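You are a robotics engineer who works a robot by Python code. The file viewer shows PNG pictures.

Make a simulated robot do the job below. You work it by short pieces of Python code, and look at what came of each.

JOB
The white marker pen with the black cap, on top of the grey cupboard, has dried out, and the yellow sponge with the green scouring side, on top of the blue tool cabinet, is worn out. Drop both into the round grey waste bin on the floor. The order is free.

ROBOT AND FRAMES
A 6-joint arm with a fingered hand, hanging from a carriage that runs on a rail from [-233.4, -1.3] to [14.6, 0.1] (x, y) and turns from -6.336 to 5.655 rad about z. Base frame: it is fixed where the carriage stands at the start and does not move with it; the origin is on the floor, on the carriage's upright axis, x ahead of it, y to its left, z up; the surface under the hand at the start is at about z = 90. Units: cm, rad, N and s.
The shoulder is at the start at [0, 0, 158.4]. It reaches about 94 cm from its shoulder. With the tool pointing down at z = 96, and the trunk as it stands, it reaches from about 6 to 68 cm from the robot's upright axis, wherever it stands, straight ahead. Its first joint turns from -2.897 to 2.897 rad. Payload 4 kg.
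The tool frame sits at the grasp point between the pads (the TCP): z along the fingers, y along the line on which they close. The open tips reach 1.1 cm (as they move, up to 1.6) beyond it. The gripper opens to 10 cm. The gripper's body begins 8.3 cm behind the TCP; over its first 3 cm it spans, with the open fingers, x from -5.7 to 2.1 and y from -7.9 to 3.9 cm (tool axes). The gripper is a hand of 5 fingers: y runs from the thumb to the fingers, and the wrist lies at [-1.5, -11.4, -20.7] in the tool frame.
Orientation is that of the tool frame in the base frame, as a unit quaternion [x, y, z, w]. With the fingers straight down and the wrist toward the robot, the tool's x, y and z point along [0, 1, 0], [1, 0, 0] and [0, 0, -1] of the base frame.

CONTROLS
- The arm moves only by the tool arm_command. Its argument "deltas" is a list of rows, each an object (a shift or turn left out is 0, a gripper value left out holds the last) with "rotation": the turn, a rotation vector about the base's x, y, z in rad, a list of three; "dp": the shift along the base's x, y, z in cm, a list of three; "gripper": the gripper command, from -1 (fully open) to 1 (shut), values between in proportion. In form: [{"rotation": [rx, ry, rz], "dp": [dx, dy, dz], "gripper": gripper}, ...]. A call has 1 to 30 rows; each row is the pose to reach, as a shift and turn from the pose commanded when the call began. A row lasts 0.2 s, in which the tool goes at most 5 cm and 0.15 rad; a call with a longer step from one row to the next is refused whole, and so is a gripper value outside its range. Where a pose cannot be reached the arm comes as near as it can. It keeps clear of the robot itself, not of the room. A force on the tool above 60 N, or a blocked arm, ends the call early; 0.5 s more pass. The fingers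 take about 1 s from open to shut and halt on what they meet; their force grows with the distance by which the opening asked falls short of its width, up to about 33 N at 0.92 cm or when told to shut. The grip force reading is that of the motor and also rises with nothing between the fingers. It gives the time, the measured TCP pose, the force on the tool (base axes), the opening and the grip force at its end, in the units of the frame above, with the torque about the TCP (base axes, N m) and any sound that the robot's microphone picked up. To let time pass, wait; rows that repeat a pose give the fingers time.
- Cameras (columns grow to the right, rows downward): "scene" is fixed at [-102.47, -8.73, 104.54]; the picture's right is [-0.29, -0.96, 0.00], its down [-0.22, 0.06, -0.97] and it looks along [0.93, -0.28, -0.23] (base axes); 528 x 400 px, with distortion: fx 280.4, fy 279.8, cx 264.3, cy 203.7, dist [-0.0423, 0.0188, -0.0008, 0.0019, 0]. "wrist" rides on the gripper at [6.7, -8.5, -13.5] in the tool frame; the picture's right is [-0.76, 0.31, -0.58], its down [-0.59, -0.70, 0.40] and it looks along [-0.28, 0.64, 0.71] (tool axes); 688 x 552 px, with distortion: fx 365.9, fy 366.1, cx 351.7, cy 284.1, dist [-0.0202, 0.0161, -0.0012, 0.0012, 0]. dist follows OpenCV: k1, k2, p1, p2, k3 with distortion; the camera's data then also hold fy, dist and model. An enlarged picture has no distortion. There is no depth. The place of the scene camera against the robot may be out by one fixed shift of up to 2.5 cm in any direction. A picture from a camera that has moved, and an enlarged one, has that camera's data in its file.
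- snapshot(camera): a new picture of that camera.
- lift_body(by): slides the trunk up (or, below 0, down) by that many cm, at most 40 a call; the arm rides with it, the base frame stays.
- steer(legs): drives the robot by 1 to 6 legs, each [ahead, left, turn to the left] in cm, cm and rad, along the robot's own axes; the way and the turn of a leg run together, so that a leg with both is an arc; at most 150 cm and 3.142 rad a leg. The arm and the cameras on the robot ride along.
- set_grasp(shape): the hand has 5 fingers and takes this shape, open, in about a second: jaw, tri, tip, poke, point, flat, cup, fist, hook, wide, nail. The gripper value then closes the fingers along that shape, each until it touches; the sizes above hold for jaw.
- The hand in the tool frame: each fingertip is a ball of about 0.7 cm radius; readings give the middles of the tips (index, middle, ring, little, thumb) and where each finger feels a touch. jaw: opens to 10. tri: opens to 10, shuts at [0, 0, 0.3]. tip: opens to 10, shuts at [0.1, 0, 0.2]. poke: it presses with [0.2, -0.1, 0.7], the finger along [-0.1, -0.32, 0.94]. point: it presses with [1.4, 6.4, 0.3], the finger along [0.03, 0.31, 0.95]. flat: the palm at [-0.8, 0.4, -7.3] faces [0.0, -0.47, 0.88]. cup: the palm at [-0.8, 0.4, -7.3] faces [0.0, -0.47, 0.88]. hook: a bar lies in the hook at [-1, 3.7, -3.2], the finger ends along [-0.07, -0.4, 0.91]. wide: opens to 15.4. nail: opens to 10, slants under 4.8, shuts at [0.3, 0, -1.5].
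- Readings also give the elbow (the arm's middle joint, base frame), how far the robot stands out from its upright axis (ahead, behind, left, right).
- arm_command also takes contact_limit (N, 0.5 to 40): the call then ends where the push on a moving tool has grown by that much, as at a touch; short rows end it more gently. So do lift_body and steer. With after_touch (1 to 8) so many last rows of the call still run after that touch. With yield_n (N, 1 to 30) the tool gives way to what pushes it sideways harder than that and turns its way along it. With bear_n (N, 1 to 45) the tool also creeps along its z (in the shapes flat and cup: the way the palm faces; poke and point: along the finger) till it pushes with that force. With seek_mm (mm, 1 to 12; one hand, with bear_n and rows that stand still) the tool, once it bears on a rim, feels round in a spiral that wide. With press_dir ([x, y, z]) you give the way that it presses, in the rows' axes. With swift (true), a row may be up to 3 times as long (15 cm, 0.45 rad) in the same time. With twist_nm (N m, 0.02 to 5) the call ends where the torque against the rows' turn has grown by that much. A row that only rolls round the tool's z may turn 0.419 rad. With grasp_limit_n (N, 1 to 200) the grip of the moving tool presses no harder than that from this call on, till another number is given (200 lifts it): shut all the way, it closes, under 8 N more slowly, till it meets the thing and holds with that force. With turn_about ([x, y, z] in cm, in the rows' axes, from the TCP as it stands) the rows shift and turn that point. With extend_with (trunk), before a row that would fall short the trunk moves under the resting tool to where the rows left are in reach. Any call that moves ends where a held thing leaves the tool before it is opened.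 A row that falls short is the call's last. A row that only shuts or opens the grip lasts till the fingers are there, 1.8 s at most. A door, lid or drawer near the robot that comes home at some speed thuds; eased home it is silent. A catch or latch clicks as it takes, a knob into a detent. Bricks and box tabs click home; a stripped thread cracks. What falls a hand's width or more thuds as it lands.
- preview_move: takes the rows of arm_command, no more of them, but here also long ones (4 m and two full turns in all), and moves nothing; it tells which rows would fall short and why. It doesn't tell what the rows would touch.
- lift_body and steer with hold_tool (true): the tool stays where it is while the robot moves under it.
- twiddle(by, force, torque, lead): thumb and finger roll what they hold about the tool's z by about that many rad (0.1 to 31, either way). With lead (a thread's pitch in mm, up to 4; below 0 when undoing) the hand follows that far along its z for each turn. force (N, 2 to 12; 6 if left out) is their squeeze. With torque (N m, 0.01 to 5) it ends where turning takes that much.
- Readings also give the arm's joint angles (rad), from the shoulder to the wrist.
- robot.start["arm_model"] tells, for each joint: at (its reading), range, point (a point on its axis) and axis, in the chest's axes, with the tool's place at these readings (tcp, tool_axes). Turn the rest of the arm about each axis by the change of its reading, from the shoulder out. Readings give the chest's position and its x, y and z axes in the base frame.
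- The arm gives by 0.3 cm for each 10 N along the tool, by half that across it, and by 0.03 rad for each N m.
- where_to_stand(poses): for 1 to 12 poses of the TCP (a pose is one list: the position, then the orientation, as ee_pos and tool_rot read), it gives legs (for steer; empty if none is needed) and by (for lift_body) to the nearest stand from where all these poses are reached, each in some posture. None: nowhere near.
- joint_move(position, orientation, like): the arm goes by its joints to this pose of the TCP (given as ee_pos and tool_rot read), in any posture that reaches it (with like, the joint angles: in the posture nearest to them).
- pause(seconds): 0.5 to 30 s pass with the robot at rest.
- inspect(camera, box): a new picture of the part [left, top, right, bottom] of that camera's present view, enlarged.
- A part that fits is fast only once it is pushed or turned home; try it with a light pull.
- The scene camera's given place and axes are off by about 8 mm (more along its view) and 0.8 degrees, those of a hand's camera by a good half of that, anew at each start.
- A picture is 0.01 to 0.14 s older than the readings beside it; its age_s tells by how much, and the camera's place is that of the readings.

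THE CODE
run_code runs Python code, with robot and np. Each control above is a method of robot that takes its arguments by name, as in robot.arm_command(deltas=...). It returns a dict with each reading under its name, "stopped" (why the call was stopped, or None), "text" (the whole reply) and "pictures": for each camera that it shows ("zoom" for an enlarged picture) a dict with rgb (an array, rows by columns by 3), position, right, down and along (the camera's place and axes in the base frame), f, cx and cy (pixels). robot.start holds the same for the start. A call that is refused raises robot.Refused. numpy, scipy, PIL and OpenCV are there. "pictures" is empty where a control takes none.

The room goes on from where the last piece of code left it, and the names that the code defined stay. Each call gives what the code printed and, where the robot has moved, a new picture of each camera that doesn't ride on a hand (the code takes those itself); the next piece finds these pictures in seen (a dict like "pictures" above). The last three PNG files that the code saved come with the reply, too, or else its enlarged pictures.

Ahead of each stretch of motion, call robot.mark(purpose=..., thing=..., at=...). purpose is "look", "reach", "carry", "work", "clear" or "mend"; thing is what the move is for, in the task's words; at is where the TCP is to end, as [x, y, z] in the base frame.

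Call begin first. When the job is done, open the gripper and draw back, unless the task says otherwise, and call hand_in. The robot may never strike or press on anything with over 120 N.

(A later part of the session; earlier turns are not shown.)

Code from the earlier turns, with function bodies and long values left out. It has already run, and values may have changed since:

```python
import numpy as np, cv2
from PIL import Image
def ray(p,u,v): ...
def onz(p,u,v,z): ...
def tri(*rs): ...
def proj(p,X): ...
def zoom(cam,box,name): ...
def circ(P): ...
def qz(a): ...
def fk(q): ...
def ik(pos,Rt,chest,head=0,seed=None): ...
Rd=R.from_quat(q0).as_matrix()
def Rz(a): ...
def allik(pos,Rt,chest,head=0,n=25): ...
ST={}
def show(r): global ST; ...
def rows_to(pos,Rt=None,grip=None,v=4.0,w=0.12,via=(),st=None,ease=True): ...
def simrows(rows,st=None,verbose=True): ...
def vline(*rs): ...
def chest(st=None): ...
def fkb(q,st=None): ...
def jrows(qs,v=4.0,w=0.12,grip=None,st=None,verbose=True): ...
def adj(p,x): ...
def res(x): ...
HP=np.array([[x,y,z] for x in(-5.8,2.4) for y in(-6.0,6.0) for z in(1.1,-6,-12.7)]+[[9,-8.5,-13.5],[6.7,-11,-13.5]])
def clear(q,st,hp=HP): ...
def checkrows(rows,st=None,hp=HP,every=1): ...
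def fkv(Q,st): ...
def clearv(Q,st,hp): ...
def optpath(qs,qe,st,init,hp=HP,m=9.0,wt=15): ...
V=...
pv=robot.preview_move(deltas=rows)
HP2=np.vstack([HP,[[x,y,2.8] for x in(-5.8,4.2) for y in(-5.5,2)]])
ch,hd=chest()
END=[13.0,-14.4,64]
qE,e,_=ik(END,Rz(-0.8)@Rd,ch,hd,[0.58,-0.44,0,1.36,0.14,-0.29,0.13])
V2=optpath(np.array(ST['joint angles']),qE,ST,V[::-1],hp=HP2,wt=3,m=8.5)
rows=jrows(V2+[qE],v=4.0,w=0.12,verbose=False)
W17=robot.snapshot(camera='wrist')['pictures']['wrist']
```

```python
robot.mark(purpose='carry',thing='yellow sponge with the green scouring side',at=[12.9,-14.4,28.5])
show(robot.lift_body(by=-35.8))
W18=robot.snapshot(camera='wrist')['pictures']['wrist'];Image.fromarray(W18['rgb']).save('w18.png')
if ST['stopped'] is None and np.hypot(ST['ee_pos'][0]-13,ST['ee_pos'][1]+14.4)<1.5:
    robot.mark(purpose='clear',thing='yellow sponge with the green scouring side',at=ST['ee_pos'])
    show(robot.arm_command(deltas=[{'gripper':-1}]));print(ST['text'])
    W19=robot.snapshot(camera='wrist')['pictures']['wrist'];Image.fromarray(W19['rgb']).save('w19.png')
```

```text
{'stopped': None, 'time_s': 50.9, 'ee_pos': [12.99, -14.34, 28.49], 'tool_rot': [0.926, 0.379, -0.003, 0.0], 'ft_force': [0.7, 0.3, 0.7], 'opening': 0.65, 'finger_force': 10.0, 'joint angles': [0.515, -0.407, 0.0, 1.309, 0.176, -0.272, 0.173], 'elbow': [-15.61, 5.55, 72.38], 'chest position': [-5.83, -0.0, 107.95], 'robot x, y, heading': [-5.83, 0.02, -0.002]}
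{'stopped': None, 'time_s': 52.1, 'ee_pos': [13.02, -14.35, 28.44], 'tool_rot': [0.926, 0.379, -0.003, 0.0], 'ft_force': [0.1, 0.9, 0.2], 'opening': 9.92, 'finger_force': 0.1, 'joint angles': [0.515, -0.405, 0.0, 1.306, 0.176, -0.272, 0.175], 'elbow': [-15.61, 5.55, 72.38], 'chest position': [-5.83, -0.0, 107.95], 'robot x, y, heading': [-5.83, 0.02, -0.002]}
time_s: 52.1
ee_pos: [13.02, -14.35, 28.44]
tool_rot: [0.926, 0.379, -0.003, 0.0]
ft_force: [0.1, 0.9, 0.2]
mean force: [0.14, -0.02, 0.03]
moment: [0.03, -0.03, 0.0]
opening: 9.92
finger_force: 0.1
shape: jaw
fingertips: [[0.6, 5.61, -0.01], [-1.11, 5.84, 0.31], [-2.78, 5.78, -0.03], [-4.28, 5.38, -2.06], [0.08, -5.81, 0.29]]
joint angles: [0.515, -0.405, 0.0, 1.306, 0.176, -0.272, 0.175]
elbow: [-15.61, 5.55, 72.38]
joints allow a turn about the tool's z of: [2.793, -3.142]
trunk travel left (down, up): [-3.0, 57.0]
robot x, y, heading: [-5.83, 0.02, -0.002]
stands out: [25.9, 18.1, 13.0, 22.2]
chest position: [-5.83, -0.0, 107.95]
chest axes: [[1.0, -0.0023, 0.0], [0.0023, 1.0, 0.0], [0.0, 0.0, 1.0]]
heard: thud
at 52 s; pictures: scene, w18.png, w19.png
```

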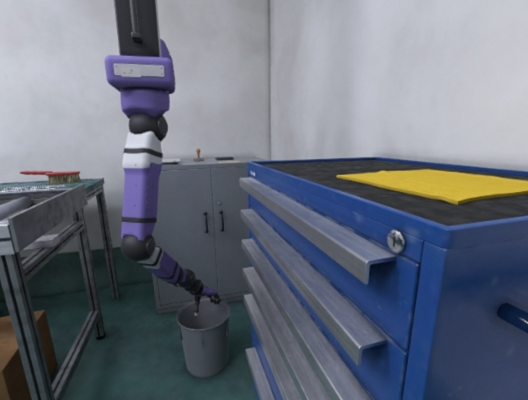

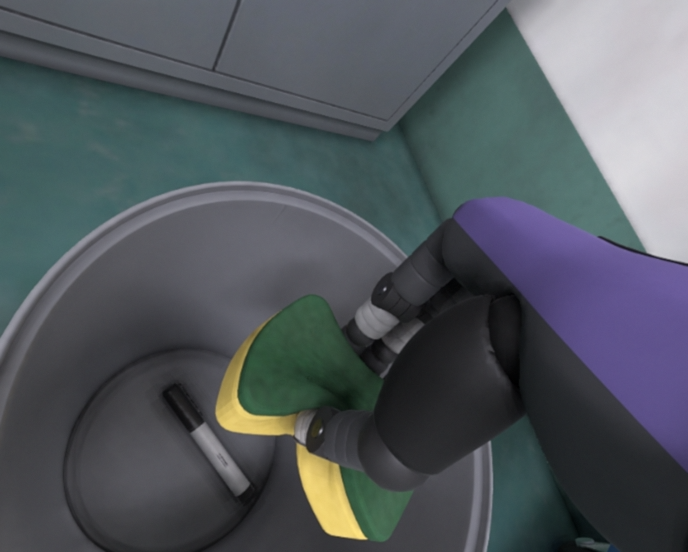

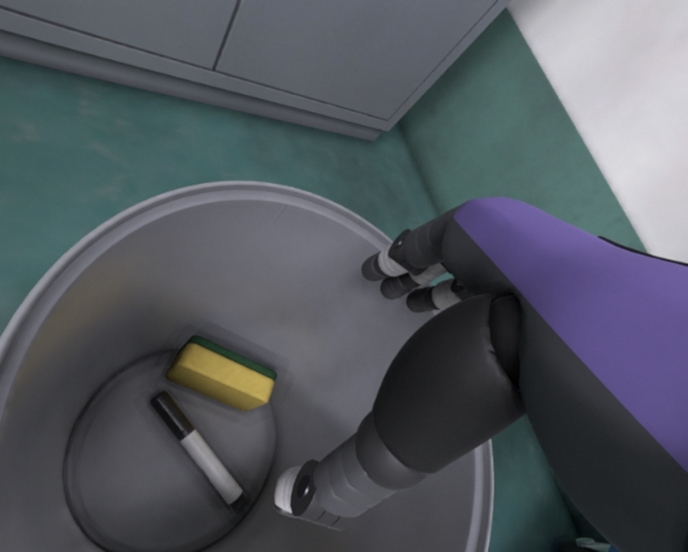

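```python
robot.mark(purpose='clear',thing='round grey waste bin',at=[13.0,-14.35,53.5])
show(robot.lift_body(by=25))
W20=robot.snapshot(camera='wrist')['pictures']['wrist'];Image.fromarray(W20['rgb']).save('w20.png')
Z14=zoom('scene',[135,130,275,190],'z14.png')
Z15=zoom('scene',[320,130,528,230],'z15.png')
```

```text
{'stopped': None, 'time_s': 55.8, 'ee_pos': [13.12, -14.27, 53.33], 'tool_rot': [0.926, 0.379, -0.003, 0.0], 'ft_force': [0.2, 0.8, 0.4], 'opening': 9.88, 'finger_force': 0.1, 'joint angles': [0.511, -0.412, 0.0, 1.321, 0.18, -0.281, 0.175], 'elbow': [-16.0, 5.34, 96.82], 'chest position': [-5.9, -0.09, 132.52], 'robot x, y, heading': [-5.83, 0.02, -0.002]}
at 56 s; pictures: scene, w20.png, z14.png, z15.png
```

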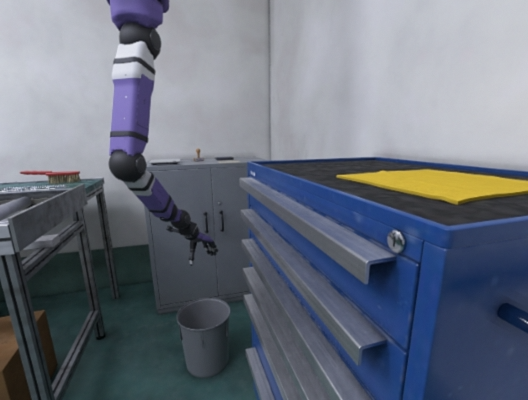

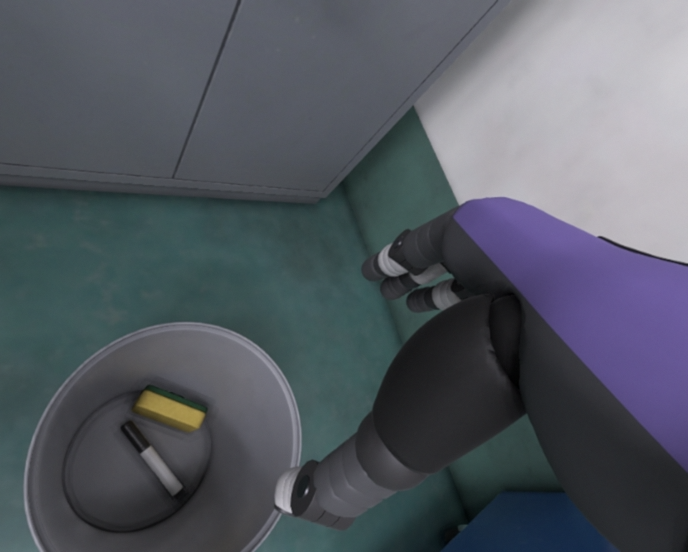

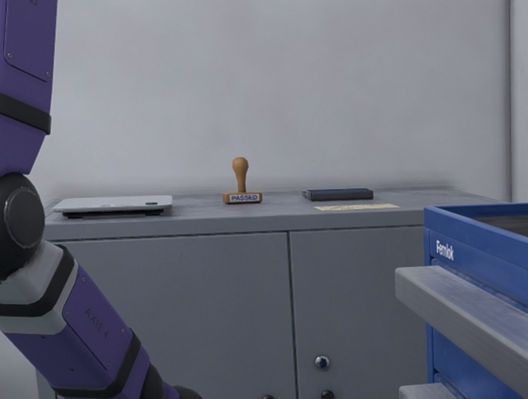

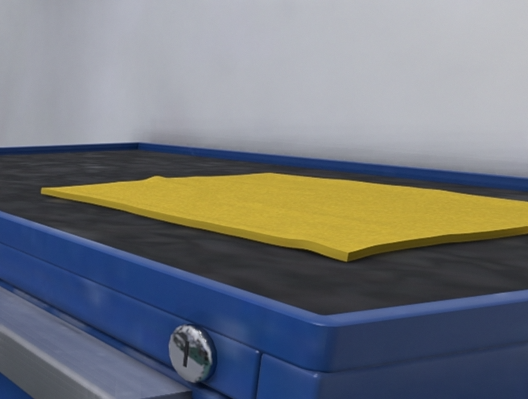

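Request:
hand_in()

```text
Handed in.
```

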